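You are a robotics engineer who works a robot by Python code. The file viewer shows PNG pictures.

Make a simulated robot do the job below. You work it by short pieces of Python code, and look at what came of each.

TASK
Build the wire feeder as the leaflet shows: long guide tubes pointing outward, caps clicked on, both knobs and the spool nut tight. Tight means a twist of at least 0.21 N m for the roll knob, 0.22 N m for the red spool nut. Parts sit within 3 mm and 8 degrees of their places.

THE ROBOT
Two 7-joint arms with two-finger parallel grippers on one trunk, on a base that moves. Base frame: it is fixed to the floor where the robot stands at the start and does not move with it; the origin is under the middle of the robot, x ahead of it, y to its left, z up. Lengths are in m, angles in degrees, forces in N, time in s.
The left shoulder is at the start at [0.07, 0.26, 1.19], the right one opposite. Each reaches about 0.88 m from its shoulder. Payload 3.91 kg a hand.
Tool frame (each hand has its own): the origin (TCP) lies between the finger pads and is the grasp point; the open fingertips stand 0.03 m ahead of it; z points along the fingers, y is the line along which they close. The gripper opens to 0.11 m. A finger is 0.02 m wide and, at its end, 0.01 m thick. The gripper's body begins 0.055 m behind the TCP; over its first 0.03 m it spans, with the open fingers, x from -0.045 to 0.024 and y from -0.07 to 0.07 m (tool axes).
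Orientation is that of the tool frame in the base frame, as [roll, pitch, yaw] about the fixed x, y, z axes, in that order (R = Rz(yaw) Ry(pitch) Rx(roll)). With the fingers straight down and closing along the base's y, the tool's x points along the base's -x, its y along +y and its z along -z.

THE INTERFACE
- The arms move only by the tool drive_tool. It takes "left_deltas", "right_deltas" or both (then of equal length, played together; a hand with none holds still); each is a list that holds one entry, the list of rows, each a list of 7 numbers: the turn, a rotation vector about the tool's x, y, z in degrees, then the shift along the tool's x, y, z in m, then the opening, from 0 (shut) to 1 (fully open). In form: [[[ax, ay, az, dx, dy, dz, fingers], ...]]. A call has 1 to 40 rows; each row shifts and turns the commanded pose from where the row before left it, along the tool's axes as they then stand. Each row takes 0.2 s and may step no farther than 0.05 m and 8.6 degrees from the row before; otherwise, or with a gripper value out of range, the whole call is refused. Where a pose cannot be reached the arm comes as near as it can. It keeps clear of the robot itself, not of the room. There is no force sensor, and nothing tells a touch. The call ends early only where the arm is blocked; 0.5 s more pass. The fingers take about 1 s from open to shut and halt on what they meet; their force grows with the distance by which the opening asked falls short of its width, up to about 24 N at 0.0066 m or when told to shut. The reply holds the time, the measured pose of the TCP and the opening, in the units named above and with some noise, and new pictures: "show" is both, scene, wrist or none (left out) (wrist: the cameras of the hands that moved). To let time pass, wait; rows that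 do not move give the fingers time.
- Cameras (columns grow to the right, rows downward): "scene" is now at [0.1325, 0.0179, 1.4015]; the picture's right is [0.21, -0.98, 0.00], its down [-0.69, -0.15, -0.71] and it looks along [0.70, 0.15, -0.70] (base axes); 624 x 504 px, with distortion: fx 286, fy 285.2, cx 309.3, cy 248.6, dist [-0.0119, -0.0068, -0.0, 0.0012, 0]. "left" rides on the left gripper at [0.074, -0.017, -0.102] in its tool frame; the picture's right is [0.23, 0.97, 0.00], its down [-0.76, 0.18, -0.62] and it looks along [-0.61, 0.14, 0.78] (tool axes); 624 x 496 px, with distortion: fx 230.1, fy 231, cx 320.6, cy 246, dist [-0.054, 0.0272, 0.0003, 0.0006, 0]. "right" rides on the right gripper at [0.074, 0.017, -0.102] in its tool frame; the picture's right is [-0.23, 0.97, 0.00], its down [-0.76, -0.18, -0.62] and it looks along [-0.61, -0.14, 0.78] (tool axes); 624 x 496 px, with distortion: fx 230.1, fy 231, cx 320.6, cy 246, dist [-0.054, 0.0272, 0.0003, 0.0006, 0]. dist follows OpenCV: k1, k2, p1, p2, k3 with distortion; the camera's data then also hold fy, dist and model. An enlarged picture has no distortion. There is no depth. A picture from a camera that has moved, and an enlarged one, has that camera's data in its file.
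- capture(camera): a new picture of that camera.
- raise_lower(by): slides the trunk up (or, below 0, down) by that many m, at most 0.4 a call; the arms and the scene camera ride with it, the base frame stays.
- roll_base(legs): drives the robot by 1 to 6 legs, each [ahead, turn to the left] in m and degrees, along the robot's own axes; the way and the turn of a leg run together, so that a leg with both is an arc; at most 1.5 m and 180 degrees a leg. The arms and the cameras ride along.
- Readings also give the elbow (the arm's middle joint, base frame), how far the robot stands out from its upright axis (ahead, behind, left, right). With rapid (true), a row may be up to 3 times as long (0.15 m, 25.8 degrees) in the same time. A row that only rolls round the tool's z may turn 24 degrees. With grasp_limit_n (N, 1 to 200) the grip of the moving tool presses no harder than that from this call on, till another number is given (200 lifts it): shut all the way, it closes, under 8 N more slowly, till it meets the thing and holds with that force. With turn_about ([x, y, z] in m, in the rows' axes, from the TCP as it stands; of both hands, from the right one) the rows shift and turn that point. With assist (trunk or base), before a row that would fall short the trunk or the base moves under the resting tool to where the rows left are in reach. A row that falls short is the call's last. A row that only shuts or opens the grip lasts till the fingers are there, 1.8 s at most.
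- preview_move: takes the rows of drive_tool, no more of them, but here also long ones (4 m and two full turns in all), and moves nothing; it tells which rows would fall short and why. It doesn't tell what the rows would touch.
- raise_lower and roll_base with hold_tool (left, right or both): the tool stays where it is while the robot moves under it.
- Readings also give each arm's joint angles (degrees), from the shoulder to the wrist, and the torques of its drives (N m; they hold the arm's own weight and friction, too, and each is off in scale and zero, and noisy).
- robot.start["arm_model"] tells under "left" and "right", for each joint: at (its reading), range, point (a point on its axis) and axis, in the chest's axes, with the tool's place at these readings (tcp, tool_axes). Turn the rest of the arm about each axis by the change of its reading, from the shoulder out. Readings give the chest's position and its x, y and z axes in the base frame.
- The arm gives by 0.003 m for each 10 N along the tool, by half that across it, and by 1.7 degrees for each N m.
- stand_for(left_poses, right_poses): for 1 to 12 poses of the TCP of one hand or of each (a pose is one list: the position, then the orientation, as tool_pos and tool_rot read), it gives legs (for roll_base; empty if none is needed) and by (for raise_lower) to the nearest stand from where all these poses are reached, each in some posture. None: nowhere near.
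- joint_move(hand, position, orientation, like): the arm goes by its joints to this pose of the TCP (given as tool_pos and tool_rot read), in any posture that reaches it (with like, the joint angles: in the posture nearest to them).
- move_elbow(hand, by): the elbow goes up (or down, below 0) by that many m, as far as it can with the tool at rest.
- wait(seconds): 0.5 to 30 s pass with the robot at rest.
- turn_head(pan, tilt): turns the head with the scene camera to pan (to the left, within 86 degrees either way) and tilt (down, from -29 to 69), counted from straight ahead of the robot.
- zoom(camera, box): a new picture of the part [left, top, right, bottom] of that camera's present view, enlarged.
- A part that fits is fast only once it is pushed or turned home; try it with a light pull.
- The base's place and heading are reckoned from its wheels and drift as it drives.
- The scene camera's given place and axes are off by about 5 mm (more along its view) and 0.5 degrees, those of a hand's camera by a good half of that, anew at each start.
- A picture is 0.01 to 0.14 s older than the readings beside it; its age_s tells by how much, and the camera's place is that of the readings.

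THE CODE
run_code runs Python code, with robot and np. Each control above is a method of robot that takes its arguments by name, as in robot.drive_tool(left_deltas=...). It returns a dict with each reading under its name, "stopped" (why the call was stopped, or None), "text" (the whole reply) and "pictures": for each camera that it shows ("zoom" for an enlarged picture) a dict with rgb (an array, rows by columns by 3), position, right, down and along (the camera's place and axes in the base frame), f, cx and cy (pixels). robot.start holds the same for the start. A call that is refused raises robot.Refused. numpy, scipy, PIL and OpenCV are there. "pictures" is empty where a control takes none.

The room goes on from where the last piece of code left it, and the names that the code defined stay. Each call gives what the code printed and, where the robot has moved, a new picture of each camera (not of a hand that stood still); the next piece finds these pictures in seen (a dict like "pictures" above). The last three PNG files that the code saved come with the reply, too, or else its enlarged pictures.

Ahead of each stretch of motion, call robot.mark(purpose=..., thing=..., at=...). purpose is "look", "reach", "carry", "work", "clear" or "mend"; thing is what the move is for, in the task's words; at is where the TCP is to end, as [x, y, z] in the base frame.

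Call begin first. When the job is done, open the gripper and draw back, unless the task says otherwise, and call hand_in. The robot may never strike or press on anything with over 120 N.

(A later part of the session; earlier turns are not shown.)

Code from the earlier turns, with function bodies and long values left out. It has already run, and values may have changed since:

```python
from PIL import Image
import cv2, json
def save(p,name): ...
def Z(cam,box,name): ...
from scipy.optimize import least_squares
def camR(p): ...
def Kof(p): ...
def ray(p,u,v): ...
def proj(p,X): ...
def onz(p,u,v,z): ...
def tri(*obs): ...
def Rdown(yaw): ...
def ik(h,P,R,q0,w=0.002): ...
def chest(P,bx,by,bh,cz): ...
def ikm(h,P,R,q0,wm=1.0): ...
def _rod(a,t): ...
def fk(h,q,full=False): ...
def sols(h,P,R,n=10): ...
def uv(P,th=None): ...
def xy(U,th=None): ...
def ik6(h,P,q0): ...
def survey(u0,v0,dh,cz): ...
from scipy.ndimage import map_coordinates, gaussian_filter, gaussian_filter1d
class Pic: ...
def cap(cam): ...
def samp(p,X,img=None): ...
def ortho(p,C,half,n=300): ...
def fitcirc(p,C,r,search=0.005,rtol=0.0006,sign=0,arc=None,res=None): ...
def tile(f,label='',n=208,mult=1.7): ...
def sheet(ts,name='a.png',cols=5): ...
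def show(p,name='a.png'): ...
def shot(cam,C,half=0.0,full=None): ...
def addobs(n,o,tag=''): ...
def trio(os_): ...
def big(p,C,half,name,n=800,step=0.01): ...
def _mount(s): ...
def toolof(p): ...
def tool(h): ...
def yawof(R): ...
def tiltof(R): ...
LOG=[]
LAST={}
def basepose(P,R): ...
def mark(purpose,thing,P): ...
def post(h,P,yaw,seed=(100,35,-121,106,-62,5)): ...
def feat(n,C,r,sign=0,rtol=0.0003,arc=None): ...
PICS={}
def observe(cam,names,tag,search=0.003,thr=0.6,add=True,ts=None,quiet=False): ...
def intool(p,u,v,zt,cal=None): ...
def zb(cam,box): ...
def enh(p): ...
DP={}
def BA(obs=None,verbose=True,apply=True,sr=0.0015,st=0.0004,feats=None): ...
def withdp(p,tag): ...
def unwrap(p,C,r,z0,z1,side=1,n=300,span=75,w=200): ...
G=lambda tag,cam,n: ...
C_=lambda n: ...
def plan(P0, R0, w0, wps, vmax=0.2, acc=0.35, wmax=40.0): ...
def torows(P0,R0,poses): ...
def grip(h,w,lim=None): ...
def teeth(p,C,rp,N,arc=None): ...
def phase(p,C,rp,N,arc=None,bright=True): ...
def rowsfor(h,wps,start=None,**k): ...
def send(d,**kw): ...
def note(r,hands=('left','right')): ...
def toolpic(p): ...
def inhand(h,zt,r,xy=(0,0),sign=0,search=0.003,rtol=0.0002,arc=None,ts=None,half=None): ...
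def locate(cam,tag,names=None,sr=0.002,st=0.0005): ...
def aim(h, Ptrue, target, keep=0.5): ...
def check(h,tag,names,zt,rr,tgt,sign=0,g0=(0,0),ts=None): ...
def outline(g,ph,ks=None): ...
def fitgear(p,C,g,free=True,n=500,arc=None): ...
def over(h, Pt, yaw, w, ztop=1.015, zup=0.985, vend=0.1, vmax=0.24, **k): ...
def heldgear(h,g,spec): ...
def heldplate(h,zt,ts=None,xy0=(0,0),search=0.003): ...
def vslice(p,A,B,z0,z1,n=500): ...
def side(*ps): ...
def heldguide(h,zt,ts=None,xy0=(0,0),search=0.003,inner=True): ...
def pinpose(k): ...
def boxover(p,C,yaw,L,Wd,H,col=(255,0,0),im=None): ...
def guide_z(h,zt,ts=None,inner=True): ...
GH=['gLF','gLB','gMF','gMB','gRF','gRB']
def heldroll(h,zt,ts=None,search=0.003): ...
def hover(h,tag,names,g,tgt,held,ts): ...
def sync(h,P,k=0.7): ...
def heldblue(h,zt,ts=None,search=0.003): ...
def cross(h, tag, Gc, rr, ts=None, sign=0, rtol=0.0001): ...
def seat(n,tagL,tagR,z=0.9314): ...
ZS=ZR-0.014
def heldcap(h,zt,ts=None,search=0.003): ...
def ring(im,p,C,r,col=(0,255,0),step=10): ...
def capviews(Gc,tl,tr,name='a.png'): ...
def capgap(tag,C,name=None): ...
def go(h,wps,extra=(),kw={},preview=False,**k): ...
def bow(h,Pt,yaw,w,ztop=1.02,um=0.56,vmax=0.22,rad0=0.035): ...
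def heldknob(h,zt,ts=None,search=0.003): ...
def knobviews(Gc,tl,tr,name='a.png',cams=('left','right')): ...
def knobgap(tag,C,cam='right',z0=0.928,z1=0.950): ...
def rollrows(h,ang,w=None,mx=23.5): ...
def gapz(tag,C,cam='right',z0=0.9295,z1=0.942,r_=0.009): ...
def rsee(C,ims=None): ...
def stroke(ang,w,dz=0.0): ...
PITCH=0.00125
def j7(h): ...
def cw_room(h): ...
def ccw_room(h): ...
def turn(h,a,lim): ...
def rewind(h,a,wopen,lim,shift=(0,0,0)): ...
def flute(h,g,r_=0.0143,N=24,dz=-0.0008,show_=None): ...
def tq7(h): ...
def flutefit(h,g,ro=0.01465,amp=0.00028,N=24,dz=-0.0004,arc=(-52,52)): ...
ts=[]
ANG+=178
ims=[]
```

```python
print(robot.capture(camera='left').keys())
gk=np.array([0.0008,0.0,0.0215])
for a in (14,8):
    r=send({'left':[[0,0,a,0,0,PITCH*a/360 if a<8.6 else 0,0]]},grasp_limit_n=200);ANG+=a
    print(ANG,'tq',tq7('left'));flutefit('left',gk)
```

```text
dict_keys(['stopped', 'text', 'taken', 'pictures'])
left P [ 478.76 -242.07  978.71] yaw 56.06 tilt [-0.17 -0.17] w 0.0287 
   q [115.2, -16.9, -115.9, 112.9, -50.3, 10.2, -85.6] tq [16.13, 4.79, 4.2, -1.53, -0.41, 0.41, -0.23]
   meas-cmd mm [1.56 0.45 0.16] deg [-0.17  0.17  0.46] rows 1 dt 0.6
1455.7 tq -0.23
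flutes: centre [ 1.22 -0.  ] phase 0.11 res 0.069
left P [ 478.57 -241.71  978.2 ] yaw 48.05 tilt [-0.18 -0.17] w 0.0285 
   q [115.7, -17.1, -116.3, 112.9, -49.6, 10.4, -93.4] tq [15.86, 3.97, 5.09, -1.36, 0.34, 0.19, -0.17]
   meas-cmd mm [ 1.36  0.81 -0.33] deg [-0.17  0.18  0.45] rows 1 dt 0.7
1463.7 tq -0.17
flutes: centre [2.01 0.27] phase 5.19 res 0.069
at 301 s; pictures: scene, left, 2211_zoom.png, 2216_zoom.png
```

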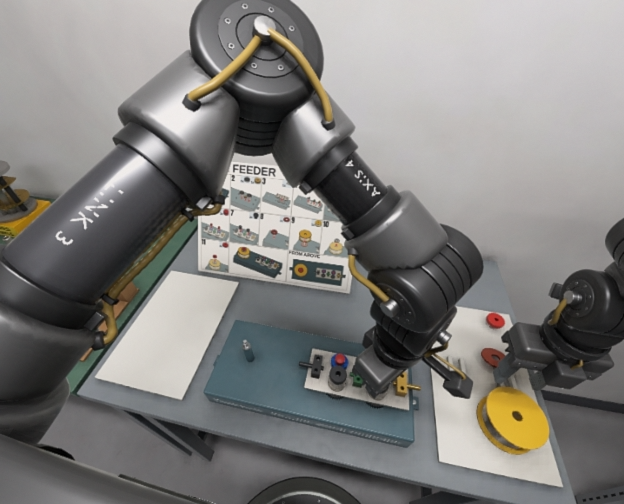

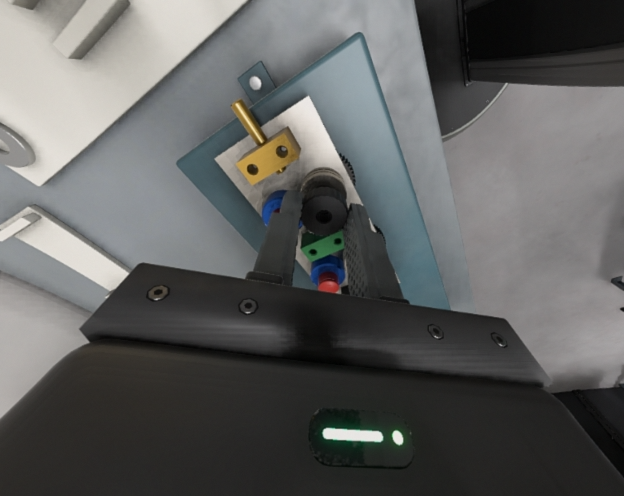

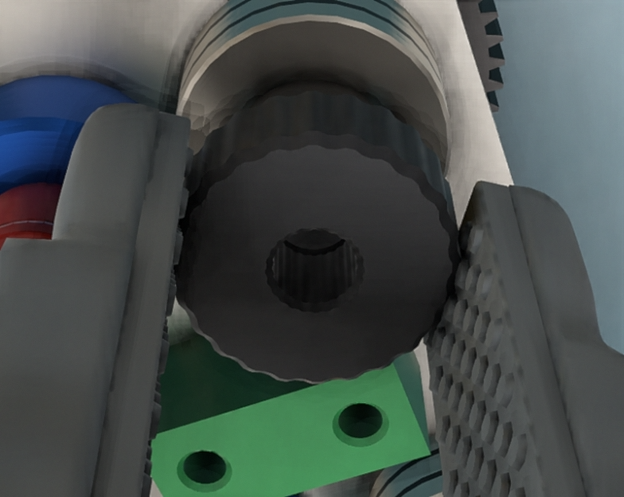

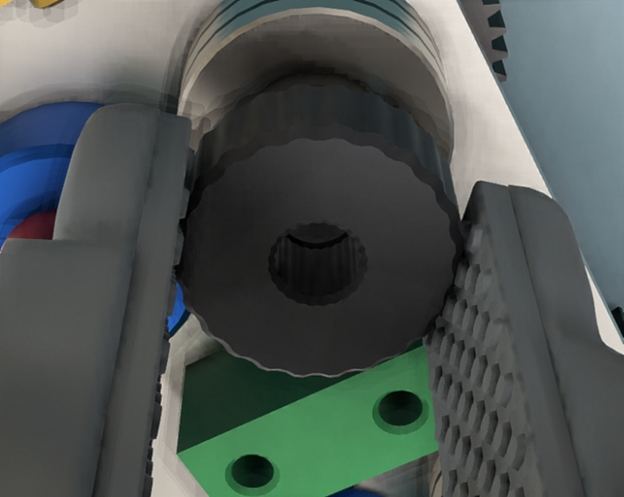

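```python
def tqs(h,n=6):
    v=[]
    for i in range(n):
        r=robot.wait(seconds=0.5);LAST.update(r);v.append(r[h+'_joint torques'][6])
    print('tq7',v,'mean %.3f'%np.mean(v));return np.mean(v)
tqs('left',6);flutefit('left',gk)
z=[(round(l['t']),l['tq'][6],l['q'][6]) for l in LOG if l['h']=='left'];print(z[-45:])
print(np.std([x[1] for x in z[:-45]]),np.mean([x[1] for x in z[:-45]]))
```

```text
tq7 [-0.07, -0.15, 0.02, -0.08, -0.05, -0.06] mean -0.065
flutes: centre [1.97 0.23] phase 5.81 res 0.064
[(191, np.float64(0.02), np.float64(-27.3)), (192, np.float64(0.03), np.float64(-27.0)), (198, np.float64(-0.01), np.float64(100.0)), (199, np.float64(-0.02), np.float64(98.1)), (200, np.float64(0.02), np.float64(98.0)), (204, np.float64(-0.02), np.float64(157.2)), (205, np.float64(-0.02), np.float64(157.9)), (206, np.float64(-0.03), np.float64(157.6)), (208, np.float64(-0.04), np.float64(-12.1)), (210, np.float64(-0.02), np.float64(-159.4)), (215, np.float64(0.02), np.float64(159.2)), (218, np.float64(-0.01), np.float64(-159.3)), (224, np.float64(0.05), np.float64(159.1)), (227, np.float64(0.03), np.float64(-158.8)), (232, np.float64(0.0), np.float64(158.5)), (235, np.float64(-0.04), np.float64(-159.0)), (240, np.float64(0.0), np.float64(159.5)), (242, np.float64(-0.02), np.float64(34.6)), (243, np.float64(0.01), np.float64(14.3)), (244, np.float64(-0.04), np.float64(-5.5)), (244, np.float64(-0.2), np.float64(-24.8)), (245, np.float64(0.02), np.float64(-24.8)), (246, np.float64(0.01), np.float64(-25.1)), (247, np.float64(-0.26), np.float64(-29.0)), (247, np.float64(-0.26), np.float64(-32.6)), (248, np.float64(-0.24), np.float64(-36.7)), (248, np.float64(-0.18), np.float64(-42.8)), (249, np.float64(-0.14), np.float64(-49.0)), (250, np.float64(-0.02), np.float64(-49.5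)), (256, np.float64(0.03), np.float64(89.5)), (257, np.float64(0.0), np.float64(87.5)), (258, np.float64(-0.01), np.float64(87.4)), (262, np.float64(-0.01), np.float64(158.0)), (263, np.float64(0.01), np.float64(157.8)), (267, np.float64(0.01), np.float64(-156.5)), (272, np.float64(0.07), np.float64(155.7)), (276, np.float64(0.09), np.float64(-155.1)), (281, np.float64(0.05), np.float64(155.1)), (284, np.float64(-0.03), np.float64(-155.7)), (290, np.float64(0.0), np.float64(155.1)), (293, np.float64(-0.01), np.float64(-154.6)), (298, np.float64(0.06), np.float64(102.2)), (300, np.float64(-0.11), np.float64(-71.9)), (300, np.float64(-0.23), np.float64(-85.6)), (301, np.float64(-0.17), np.float64(-93.4))]
0.02378341494500487 0.02159090909090909
at 304 s; pictures: scene, 2225_zoom.png
```

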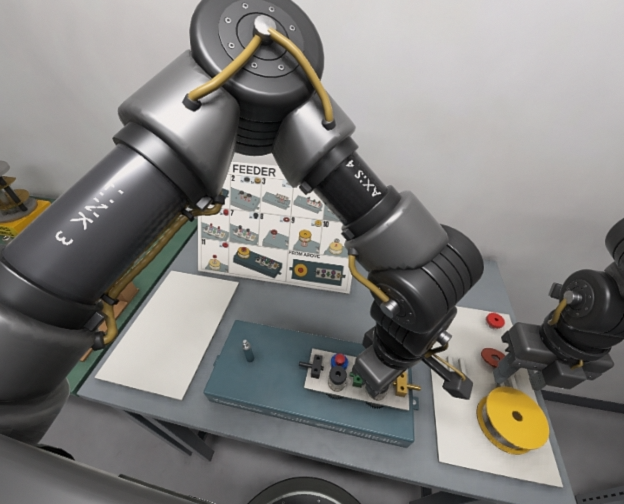

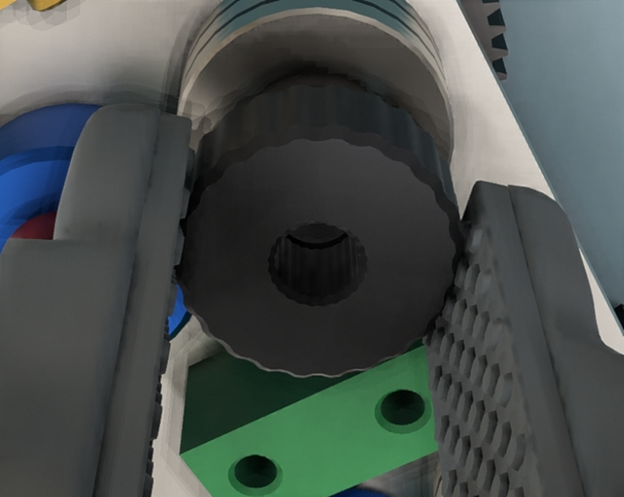

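```python
r=send({'left':[[0,0,8.5,0,0,0,0]]},grasp_limit_n=200);ANG+=8.5
print(ANG,'tq',tq7('left'));flutefit('left',np.array([0.002,0.0002,0.0215]))
```

```text
left P [ 479.53 -242.54  977.35] yaw 39.75 tilt [-0.14 -0.23] w 0.0288 
   q [115.0, -16.7, -115.2, 112.9, -51.1, 10.4, -101.9] tq [15.27, 4.82, 4.18, -1.67, -0.31, 0.32, -0.24]
   meas-cmd mm [ 2.33 -0.02 -1.18] deg [-0.23  0.14  0.65] rows 1 dt 0.5
1472.2 tq -0.24
flutes: centre [1.1  0.29] phase 11.53 res 0.105
at 305 s; pictures: scene, left, 2231_zoom.png
```

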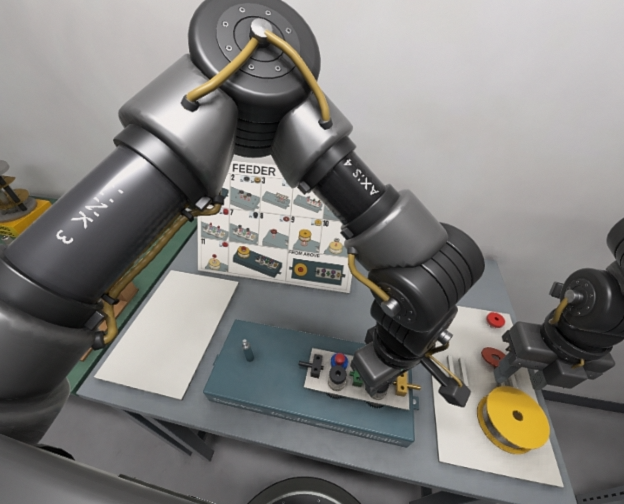

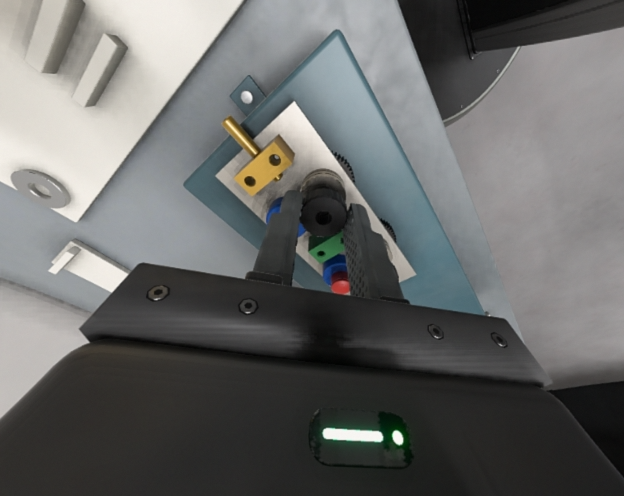

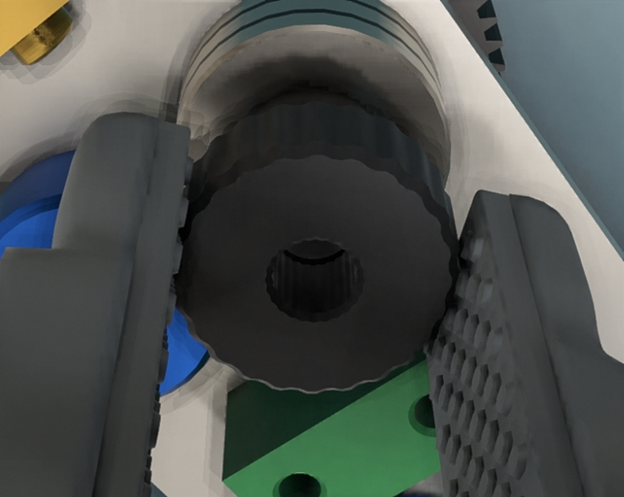

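```python
observe('left',GH,'L66',quiet=True);locate('left','L66')
observe('right',GH,'R47',quiet=True);locate('right','R47')
observe('scene',GH+['sp'],'S10',quiet=True);locate('scene','S10')
est=dict(disc=([0.612,-0.495,0.868],0.04),spool=([0.487,-0.488,0.9],0.065),washer=([0.714,-0.391,0.862],0.03),nut=([0.715,-0.5187,0.868],0.03))
ims={}
for n,(C,hf) in est.items():
    for cam,tag in(('left','L66'),('right','R47'),('scene','S10')):
        p=shot(cam,C,hf)
        if p is not None: PICS[tag,cam,n]=p;ims[n,cam]=enh(p)[:497]
print(ims.keys())
show(cap('right'),'a.png')
Image.fromarray(np.hstack([v for k,v in ims.items() if k[0]=='disc'])).save('b.png')
Image.fromarray(np.hstack([v for k,v in ims.items() if k[0]=='spool'])).save('c.png')
```

```text
locate left L66 deg [0.1  0.08 0.03] mm [-1.15 -0.1   0.8 ] {'gMB': 0.22, 'gRF': 0.12, 'gRB': 0.06}
locate right R47 deg [ 0.11 -0.05 -0.05] mm [0.44 0.1  0.22] {'gLF': 0.03, 'gMF': 0.05, 'gMB': 0.04, 'gRF': 0.05, 'gRB': 0.05}
locate scene S10 deg [-0.01 -0.   -0.  ] mm [ 0.01  0.03 -0.03] {'gLF': 0.06, 'gLB': 0.04, 'gRF': 0.07, 'gRB': 0.06, 'sp': 0.04}
dict_keys([('disc', 'right'), ('disc', 'scene'), ('spool', 'right'), ('spool', 'scene'), ('washer', 'left'), ('washer', 'scene'), ('nut', 'scene')])
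at 305 s; pictures: a.png, b.png, c.png
```

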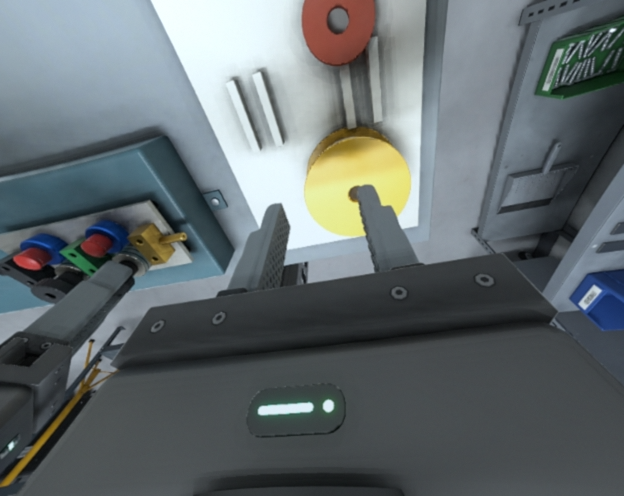

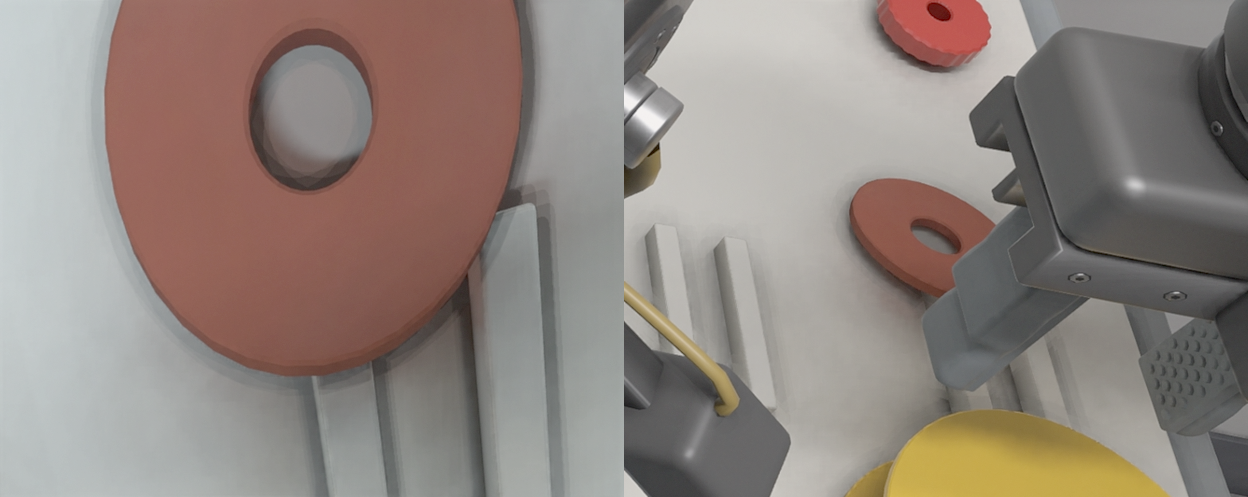

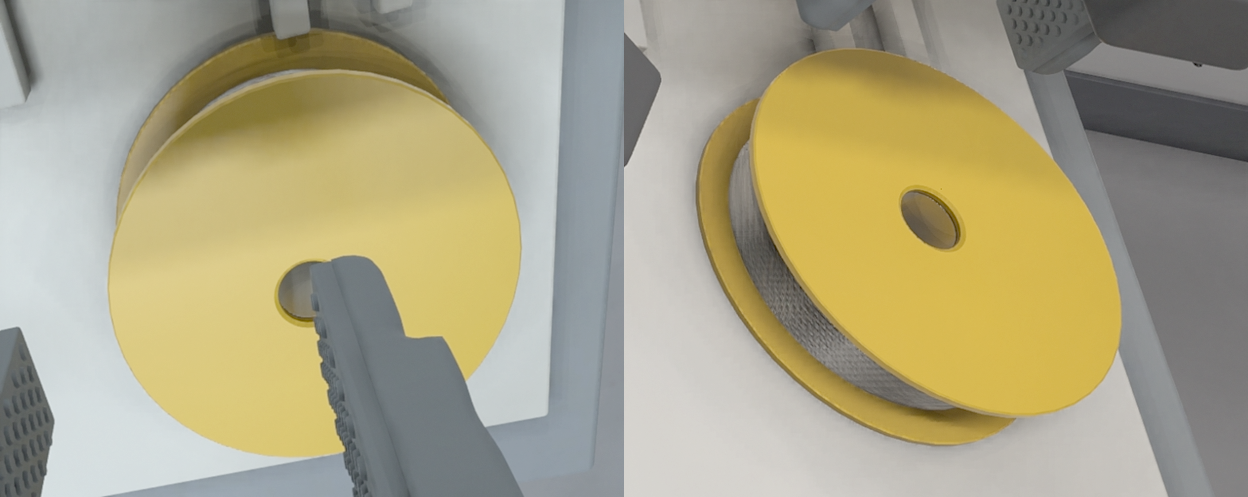

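```python
ks=[k for k in PICS if k[2] in('disc','spool','washer','nut')];print([(k,(k[1],k[0]) in DP) for k in ks])
def lab(im,t):
    im=im.copy();cv2.putText(im,t,(4,16),0,0.55,(255,0,0),1,cv2.LINE_AA);return im
def grid(keys,name,cols=3,sc=0.75,fn=None):
    ims=[]
    for k in keys:
        p=G(*k);im=enh(p).copy()
        if fn: fn(im,p,k)
        im=cv2.resize(im,(int(624*sc),int(497*sc)),interpolation=cv2.INTER_AREA);ims.append(lab(im,str(k)))
    sheet(ims,name,cols)
grid([k for k in ks if k[2]=='disc'],'a.png');grid([k for k in ks if k[2]=='spool'],'b.png');grid([k for k in ks if k[2] in('washer','nut')],'c.png')
```

```text
[(('R0', 'right', 'disc'), True), (('R0', 'scene', 'disc'), False), (('R0', 'right', 'spool'), True), (('R0', 'scene', 'spool'), False), (('R6', 'right', 'disc'), True), (('S6', 'scene', 'disc'), True), (('R6', 'right', 'nut'), True), (('S6', 'scene', 'nut'), True), (('R9', 'right', 'spool'), False), (('R12', 'right', 'disc'), True), (('R12', 'right', 'washer'), True), (('R12', 'right', 'spool'), True), (('R47', 'right', 'disc'), True), (('S10', 'scene', 'disc'), True), (('R47', 'right', 'spool'), True), (('S10', 'scene', 'spool'), True), (('L66', 'left', 'washer'), True), (('S10', 'scene', 'washer'), True), (('S10', 'scene', 'nut'), True)]
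at 305 s; pictures: a.png, b.png, c.png
```

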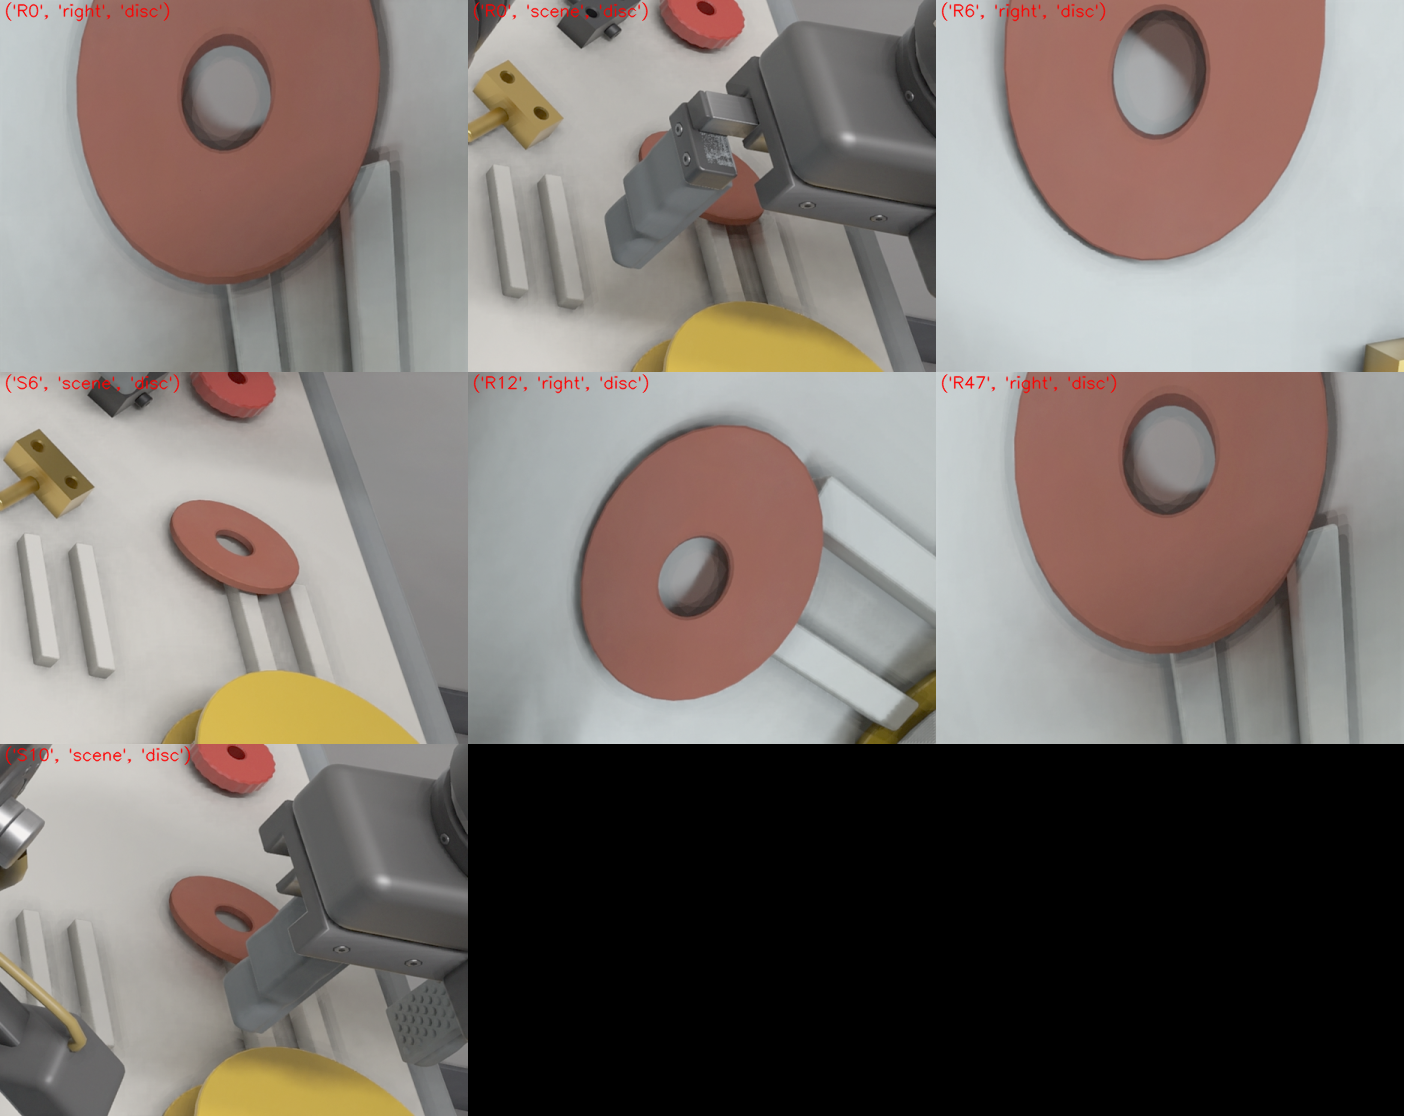

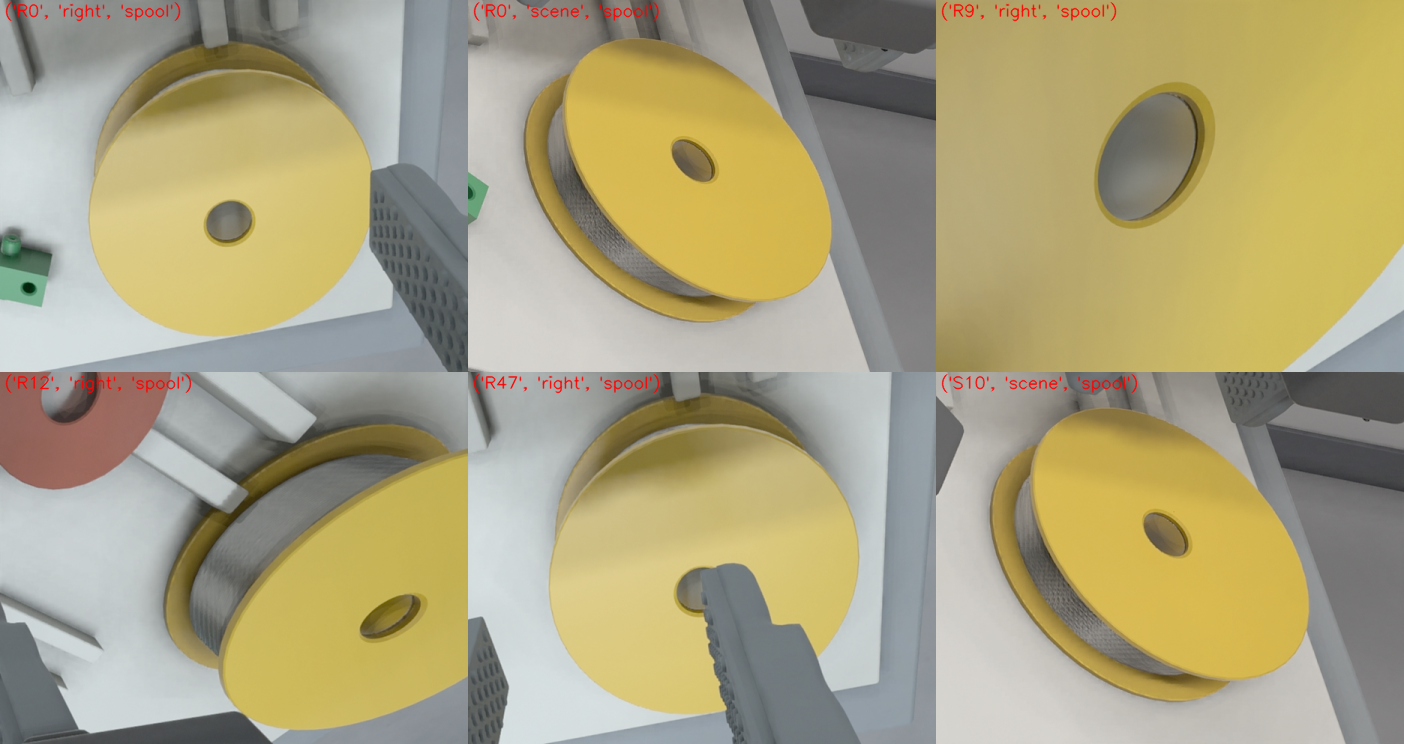

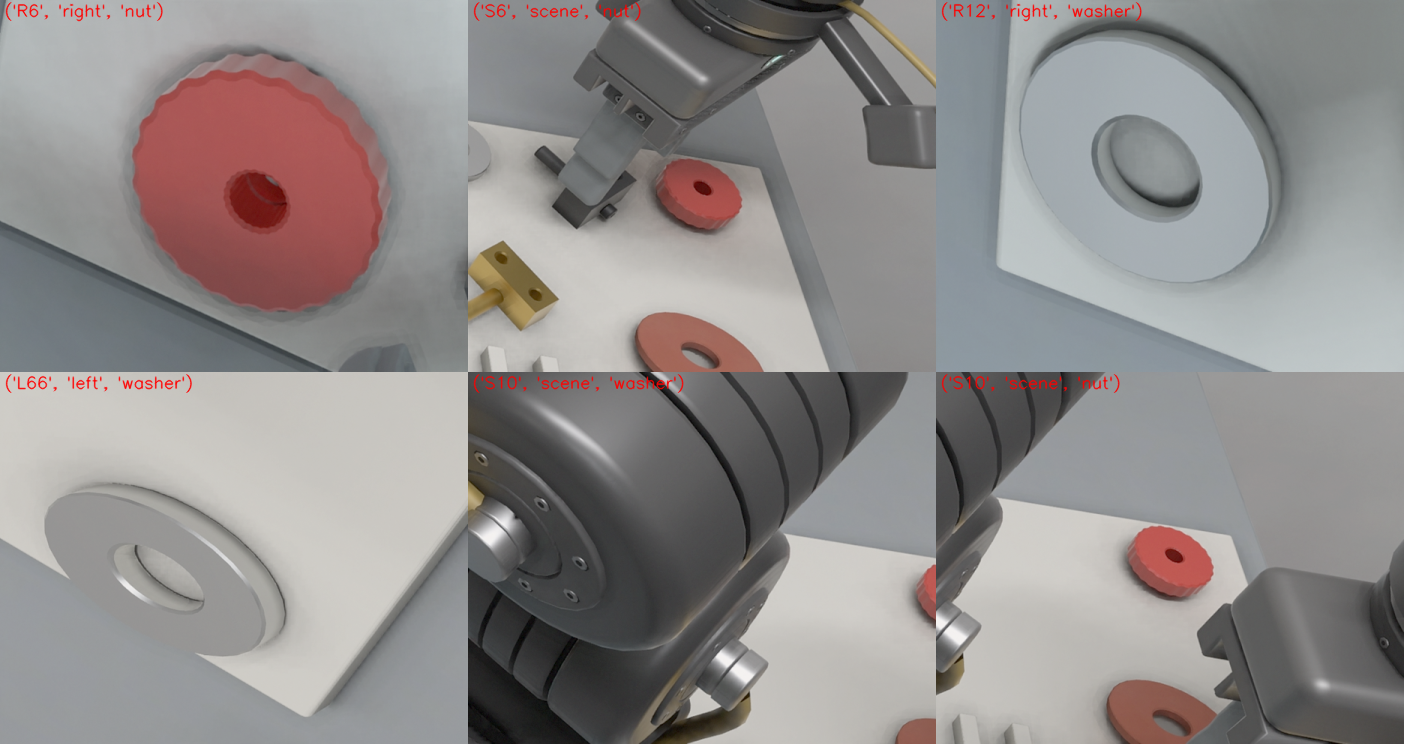

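```python
def frame_n(tx,ty):
    n=np.array([tx,ty,1.]);n/=np.linalg.norm(n);a=np.cross([0,1,0],n);a/=np.linalg.norm(a);return a,np.cross(n,a),n
def cylpts(p,C,tx,ty,r,t,an,inner=False,sel=None):
    a,b,n=frame_n(tx,ty);e=np.outer(np.cos(an),a)+np.outer(np.sin(an),b);X=C+r*e;cam=p.pose()[1]
    if sel is None:
        f=((cam-X)*e).sum(1)>0;sel=(~f if inner else f)
    return X-np.outer(sel,n)*t,e,sel
def chroma_red(rgb): a=rgb.astype(float)+8;return np.log(a[...,0]/a[...,1])
def chroma_yel(rgb): a=rgb.astype(float)+8;return np.log(a[...,0]/a[...,2])
def fitcyl(views,x0,free,sig,wins=(0.003,0.0015,0.0007,0.0004),useb=True,arcs=None):
    # x: C(3), tx,ty, ro, ri, t
    x=np.array(x0,float);an=np.radians(np.arange(0,360,4.));sc=np.array([1e-3]*3+[1e-2]*2+[1e-3]*3)
    S=[gaussian_filter(sig(p.rgb),1.0) for p in views]
    for w in wins:
        obs=[]
        for k,(p,s) in enumerate(zip(views,S)):
            for inner in ((False,True) if useb else (False,)):
                X,e,sel=cylpts(p,x[:3],x[3],x[4],x[6 if inner else 5],x[7],an,inner);d=np.linspace(-w,w,61)
                Q=p.proj(X[:,None]+d[None,:,None]*e[:,None]);H,Wd=s.shape;ok=((Q[...,0]>1)&(Q[...,0]<Wd-2)&(Q[...,1]>1)&(Q[...,1]<H-2)).all(1)
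                v=map_coordinates(s,[Q[...,1],Q[...,0]],order=1,mode='nearest');gr=np.gradient(v,axis=1)*(1 if inner else -1);m=gr.argmax(1)
                step=(v[:,-8:].mean(1)-v[:,:8].mean(1))*(1 if inner else -1);ok&=(m>1)&(m<59)&(step>0.12)
                q=Q[np.arange(len(an)),m];tn=p.proj(X+np.cross(frame_n(x[3],x[4])[2],e)*1e-4)-p.proj(X);nn=np.c_[tn[:,1],-tn[:,0]];nn/=np.linalg.norm(nn,axis=1)[:,None]
                s_=np.linalg.norm(X-p.pose()[1],axis=1)/p.f;obs.append((k,inner,ok,sel,q,nn,s_))
        def res(y,split=False):
            z=x.copy();z[free]=y*sc[free];o=[]
            for k,inner,ok,sel,q,nn,s_ in obs:
                X=cylpts(views[k],z[:3],z[3],z[4],z[6 if inner else 5],z[7],an,inner,sel)[0];o.append((((views[k].proj(X)-q)*nn).sum(1)*s_*1e3)[ok])
            return o if split else np.concatenate(o)
        s=least_squares(res,x[free]/sc[free],loss='cauchy',f_scale=max(w*150,0.1));rs=res(s.x,True);x[free]=s.x*sc[free]
    print('C',np.round(x[:3]*1e3,2),'tilt deg',np.round(np.degrees(np.arctan(x[3:5])),2),'ro,ri,t',np.round(x[5:]*1e3,2),[(len(a),round(float(np.median(np.abs(a))),2)) for a in rs if len(a)])
    return x
def drawcyl(im,p,x,col=(0,255,0)):
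    an=np.radians(np.arange(0,360,8.))
    for r_ in x[5:7]:
        for sel,c in((np.zeros(len(an)),col),(np.ones(len(an)),(0,0,255))):
            for q in p.proj(cylpts(p,x[:3],x[3],x[4],r_,x[7],an,sel=sel)[0]):
                if np.all(np.abs(q)<5000): cv2.circle(im,(int(q[0]*16),int(q[1]*16)),22,c,-1,cv2.LINE_AA,4)
kd=[('R0','right','disc'),('R6','right','disc'),('S6','scene','disc'),('R12','right','disc'),('R47','right','disc'),('S10','scene','disc')]
xd=fitcyl([G(*k) for k in kd],[0.612,-0.495,0.868,0.15,0,0.027,0.0085,0.003],list(range(8)),chroma_red,wins=(0.006,0.004,0.003,0.0015,0.0007,0.0005))
grid(kd,'a.png',fn=lambda im,p,k:drawcyl(im,p,xd))
```

```text
C [ 614.88 -494.71  870.56] tilt deg [16.79  0.31] ro,ri,t [26.91  8.02  4.14] [(58, 0.08), (90, 0.13), (55, 0.3), (90, 0.31), (80, 0.18), (53, 0.2), (90, 0.1), (90, 0.13), (56, 0.11), (90, 0.15), (50, 0.14), (63, 0.2)]
at 305 s; pictures: a.png
```

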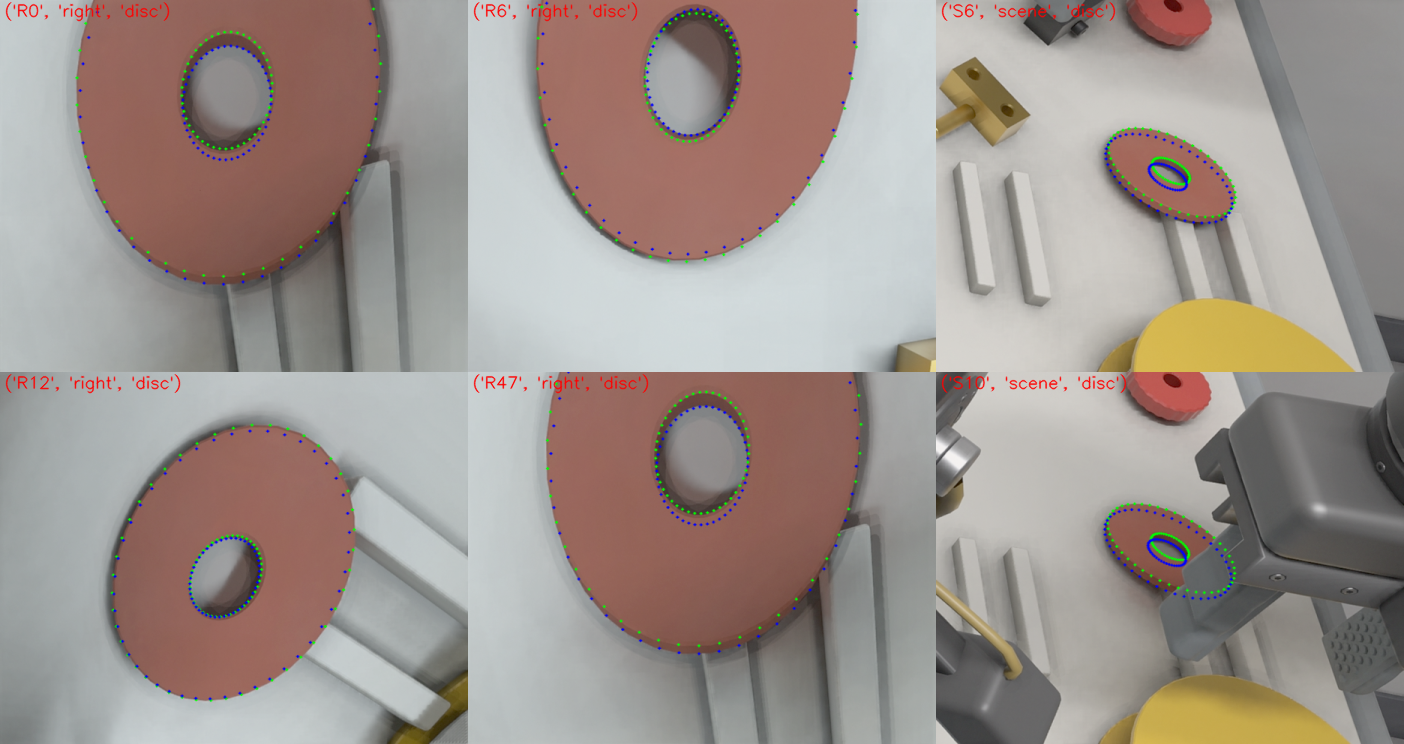

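```python
ksp=[('R0','right','spool'),('R12','right','spool'),('R47','right','spool'),('S10','scene','spool')]
# bore centre by triangulation first
cs={('R0','right','spool'):(229/0.75,222/0.75),('R12','right','spool'):(393/0.75,(618-372)/0.75),('S10','scene','spool'):((1167-936)/0.75,(534-372)/0.75)}
os_=[dict(p=G(*k),C=G(*k).onz(*v,0.9)) for k,v in cs.items()];Xs,e=trio(os_);print(Xs*1e3,e)
for r_,sg in((0.0092,0),(0.05,0)):
    fs=[fitcirc(G(*k),Xs,r_,search=0.002,rtol=0.0012) for k in ksp];print([(np.round(f['C']*1e3,2),round(f['r']*1e3,2),round(f['inl'],2)) for f in fs]);print(trio(fs))
    sheet([tile(f,mult=1.3,n=300) for f in fs],'b.png' if r_>0.02 else 'c.png')
def fn(im,p,k):
    ring(im,p,Xs,0.05,step=5);ring(im,p,[*Xs[:2],ZS],0.05,(255,0,0),5);ring(im,p,[*Xs[:2],ZS+0.003],0.05,(0,0,255),5)
grid(ksp,'a.png',cols=2,sc=1,fn=fn)
```

```text
[ 490.1651 -488.4409  903.7314] [0.4543 0.3084 0.1953]
[(array([ 490.37, -488.02,  903.73]), np.float64(8.05), np.float64(1.0)), (array([ 490.97, -488.26,  903.73]), np.float64(7.97), np.float64(0.9)), (array([ 490.33, -488.04,  903.73]), np.float64(8.06), np.float64(0.58)), (array([ 489.04, -487.65,  903.73]), np.float64(8.16), np.float64(1.0))]
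(array([ 0.4896, -0.4882,  0.9026]), array([0.1894, 0.1805, 0.147 , 0.1768]))
[(array([ 490.17, -488.05,  903.73]), np.float64(49.61), np.float64(0.71)), (array([ 490.16, -488.26,  903.73]), np.float64(49.76), np.float64(0.53)), (array([ 490.08, -488.06,  903.73]), np.float64(49.64), np.float64(0.72)), (array([ 489.24, -487.94,  903.73]), np.float64(49.89), np.float64(0.83))]
(array([ 0.4896, -0.4882,  0.9031]), array([0.2223, 0.2103, 0.1521, 0.1979]))
at 305 s; pictures: c.png, b.png, a.png
```

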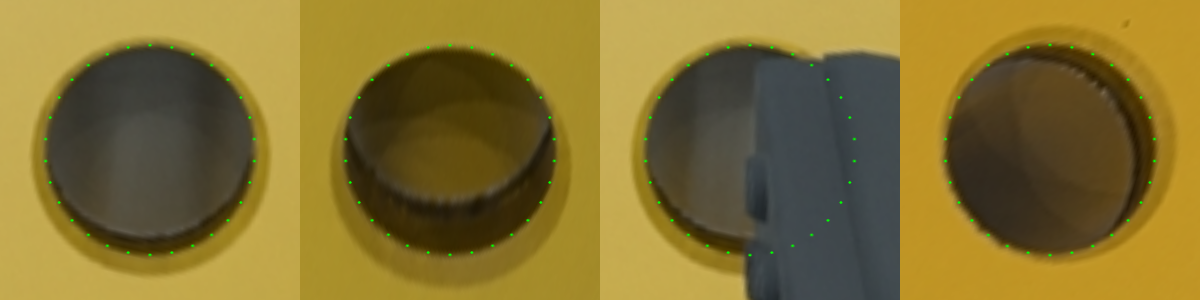

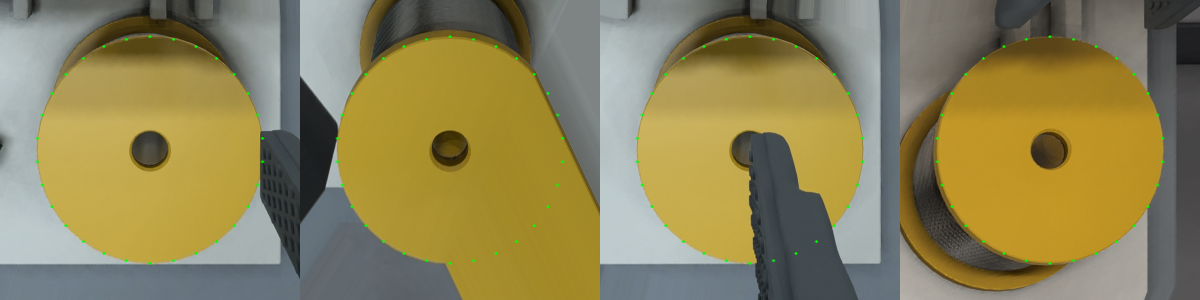

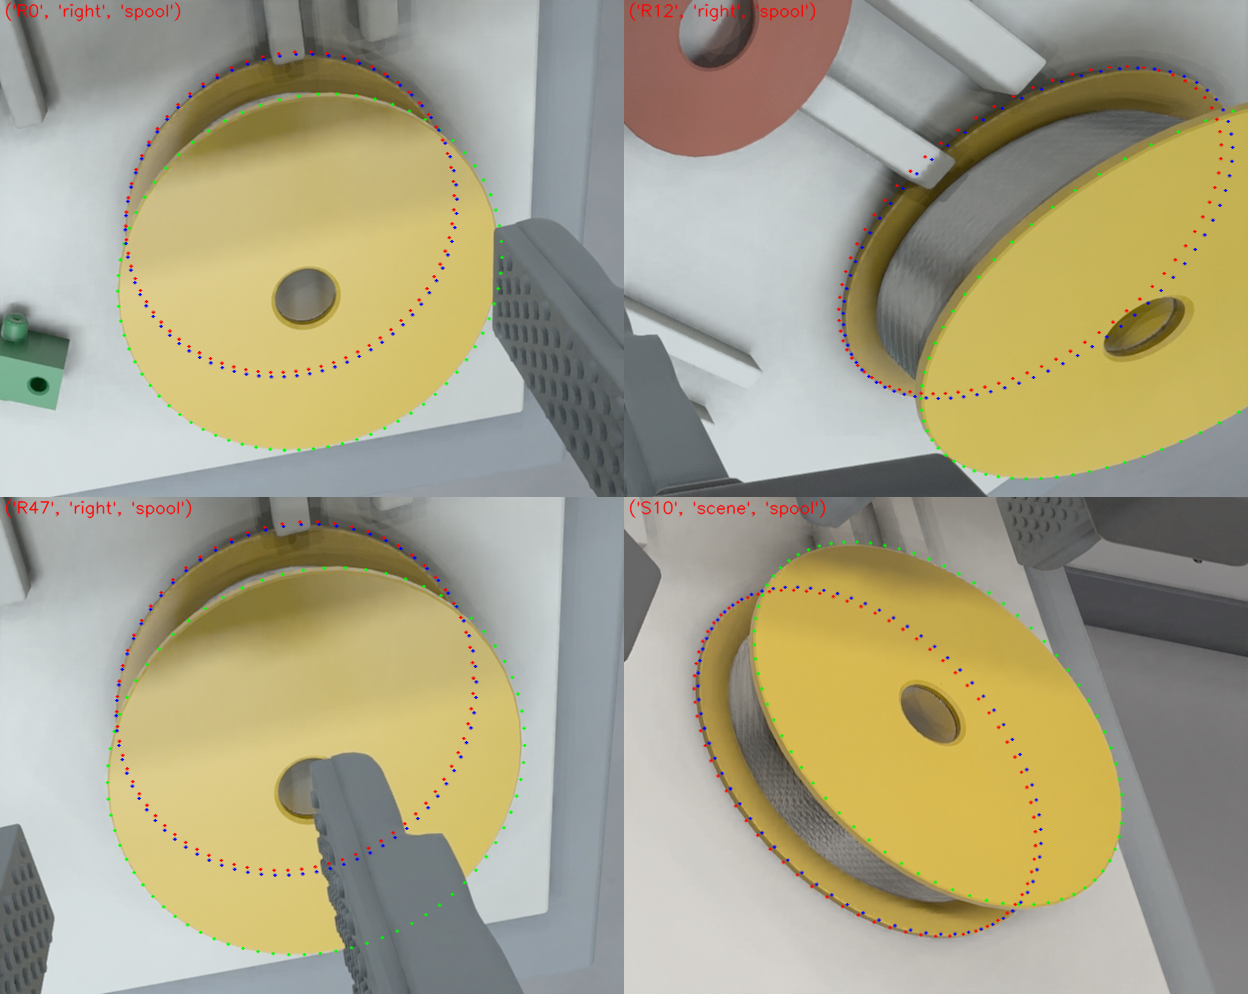

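```python
XSP=np.array([0.4896,-0.4882,0.9034])
ims=[]
for z in(0.8684,0.8704):
  for k in(('R0','right','spool'),('R12','right','spool'),('R0','scene','spool')):
    im=big(G(*k),np.array([0.548,-0.497,z]),0.03,None,n=420);ims.append(im)
sheet(ims,'a.png',3)
kw_=[('R12','right','washer'),('L66','left','washer')]
for z in(0.8614,0.8624,0.8634):
    fs=[fitcirc(G(*k),[0.714,-0.391,z],0.0195,search=0.004,rtol=0.001) for k in kw_];print(z,[(np.round(f['C']*1e3,2),round(f['r']*1e3,2),round(f['inl'],2)) for f in fs],trio(fs))
ts=[tile(f,mult=1.3,n=400) for f in fs]
kn=[('R6','right','nut'),('S6','scene','nut'),('S10','scene','nut')]
fs=[fitcirc(G(*k),[0.715,-0.5187,0.871],0.0043,search=0.004,rtol=0.0006) for k in kn];print([(np.round(f['C']*1e3,2),round(f['r']*1e3,2),round(f['inl'],2)) for f in fs],trio(fs))
Xn=trio(fs)[0]
ts+=[big(G(*k),Xn,0.03,None,n=400) for k in kn];sheet(ts,'b.png',3)
show(G('L66','left','washer'),'c.png')
```

```text
0.8614 [(array([ 718.06, -394.96,  861.4 ]), np.float64(20.41), np.float64(0.21)), (array([ 714.86, -393.12,  861.4 ]), np.float64(20.03), np.float64(0.43))] (array([ 0.7186, -0.394 ,  0.8589]), array([0.354, 0.354]))
0.8624 [(array([ 717.45, -395.06,  862.4 ]), np.float64(20.51), np.float64(0.18)), (array([ 713.56, -392.69,  862.4 ]), np.float64(19.93), np.float64(0.44))] (array([ 0.7181, -0.3938,  0.8593]), array([0.3926, 0.3926]))
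0.8634 [(array([ 718.02, -394.93,  863.4 ]), np.float64(20.54), np.float64(0.11)), (array([ 712.23, -392.28,  863.4 ]), np.float64(19.82), np.float64(0.43))] (array([ 0.7186, -0.3936,  0.8593]), array([0.87, 0.87]))
[(array([ 712.78, -516.47,  871.  ]), np.float64(4.5), np.float64(0.9)), (array([ 714.64, -519.28,  871.  ]), np.float64(4.24), np.float64(1.0)), (array([ 714.43, -519.19,  871.  ]), np.float64(4.25), np.float64(1.0))] (array([ 0.7102, -0.5158,  0.8766]), array([0.1266, 0.1419, 0.0474]))
at 305 s; pictures: a.png, b.png, c.png
```

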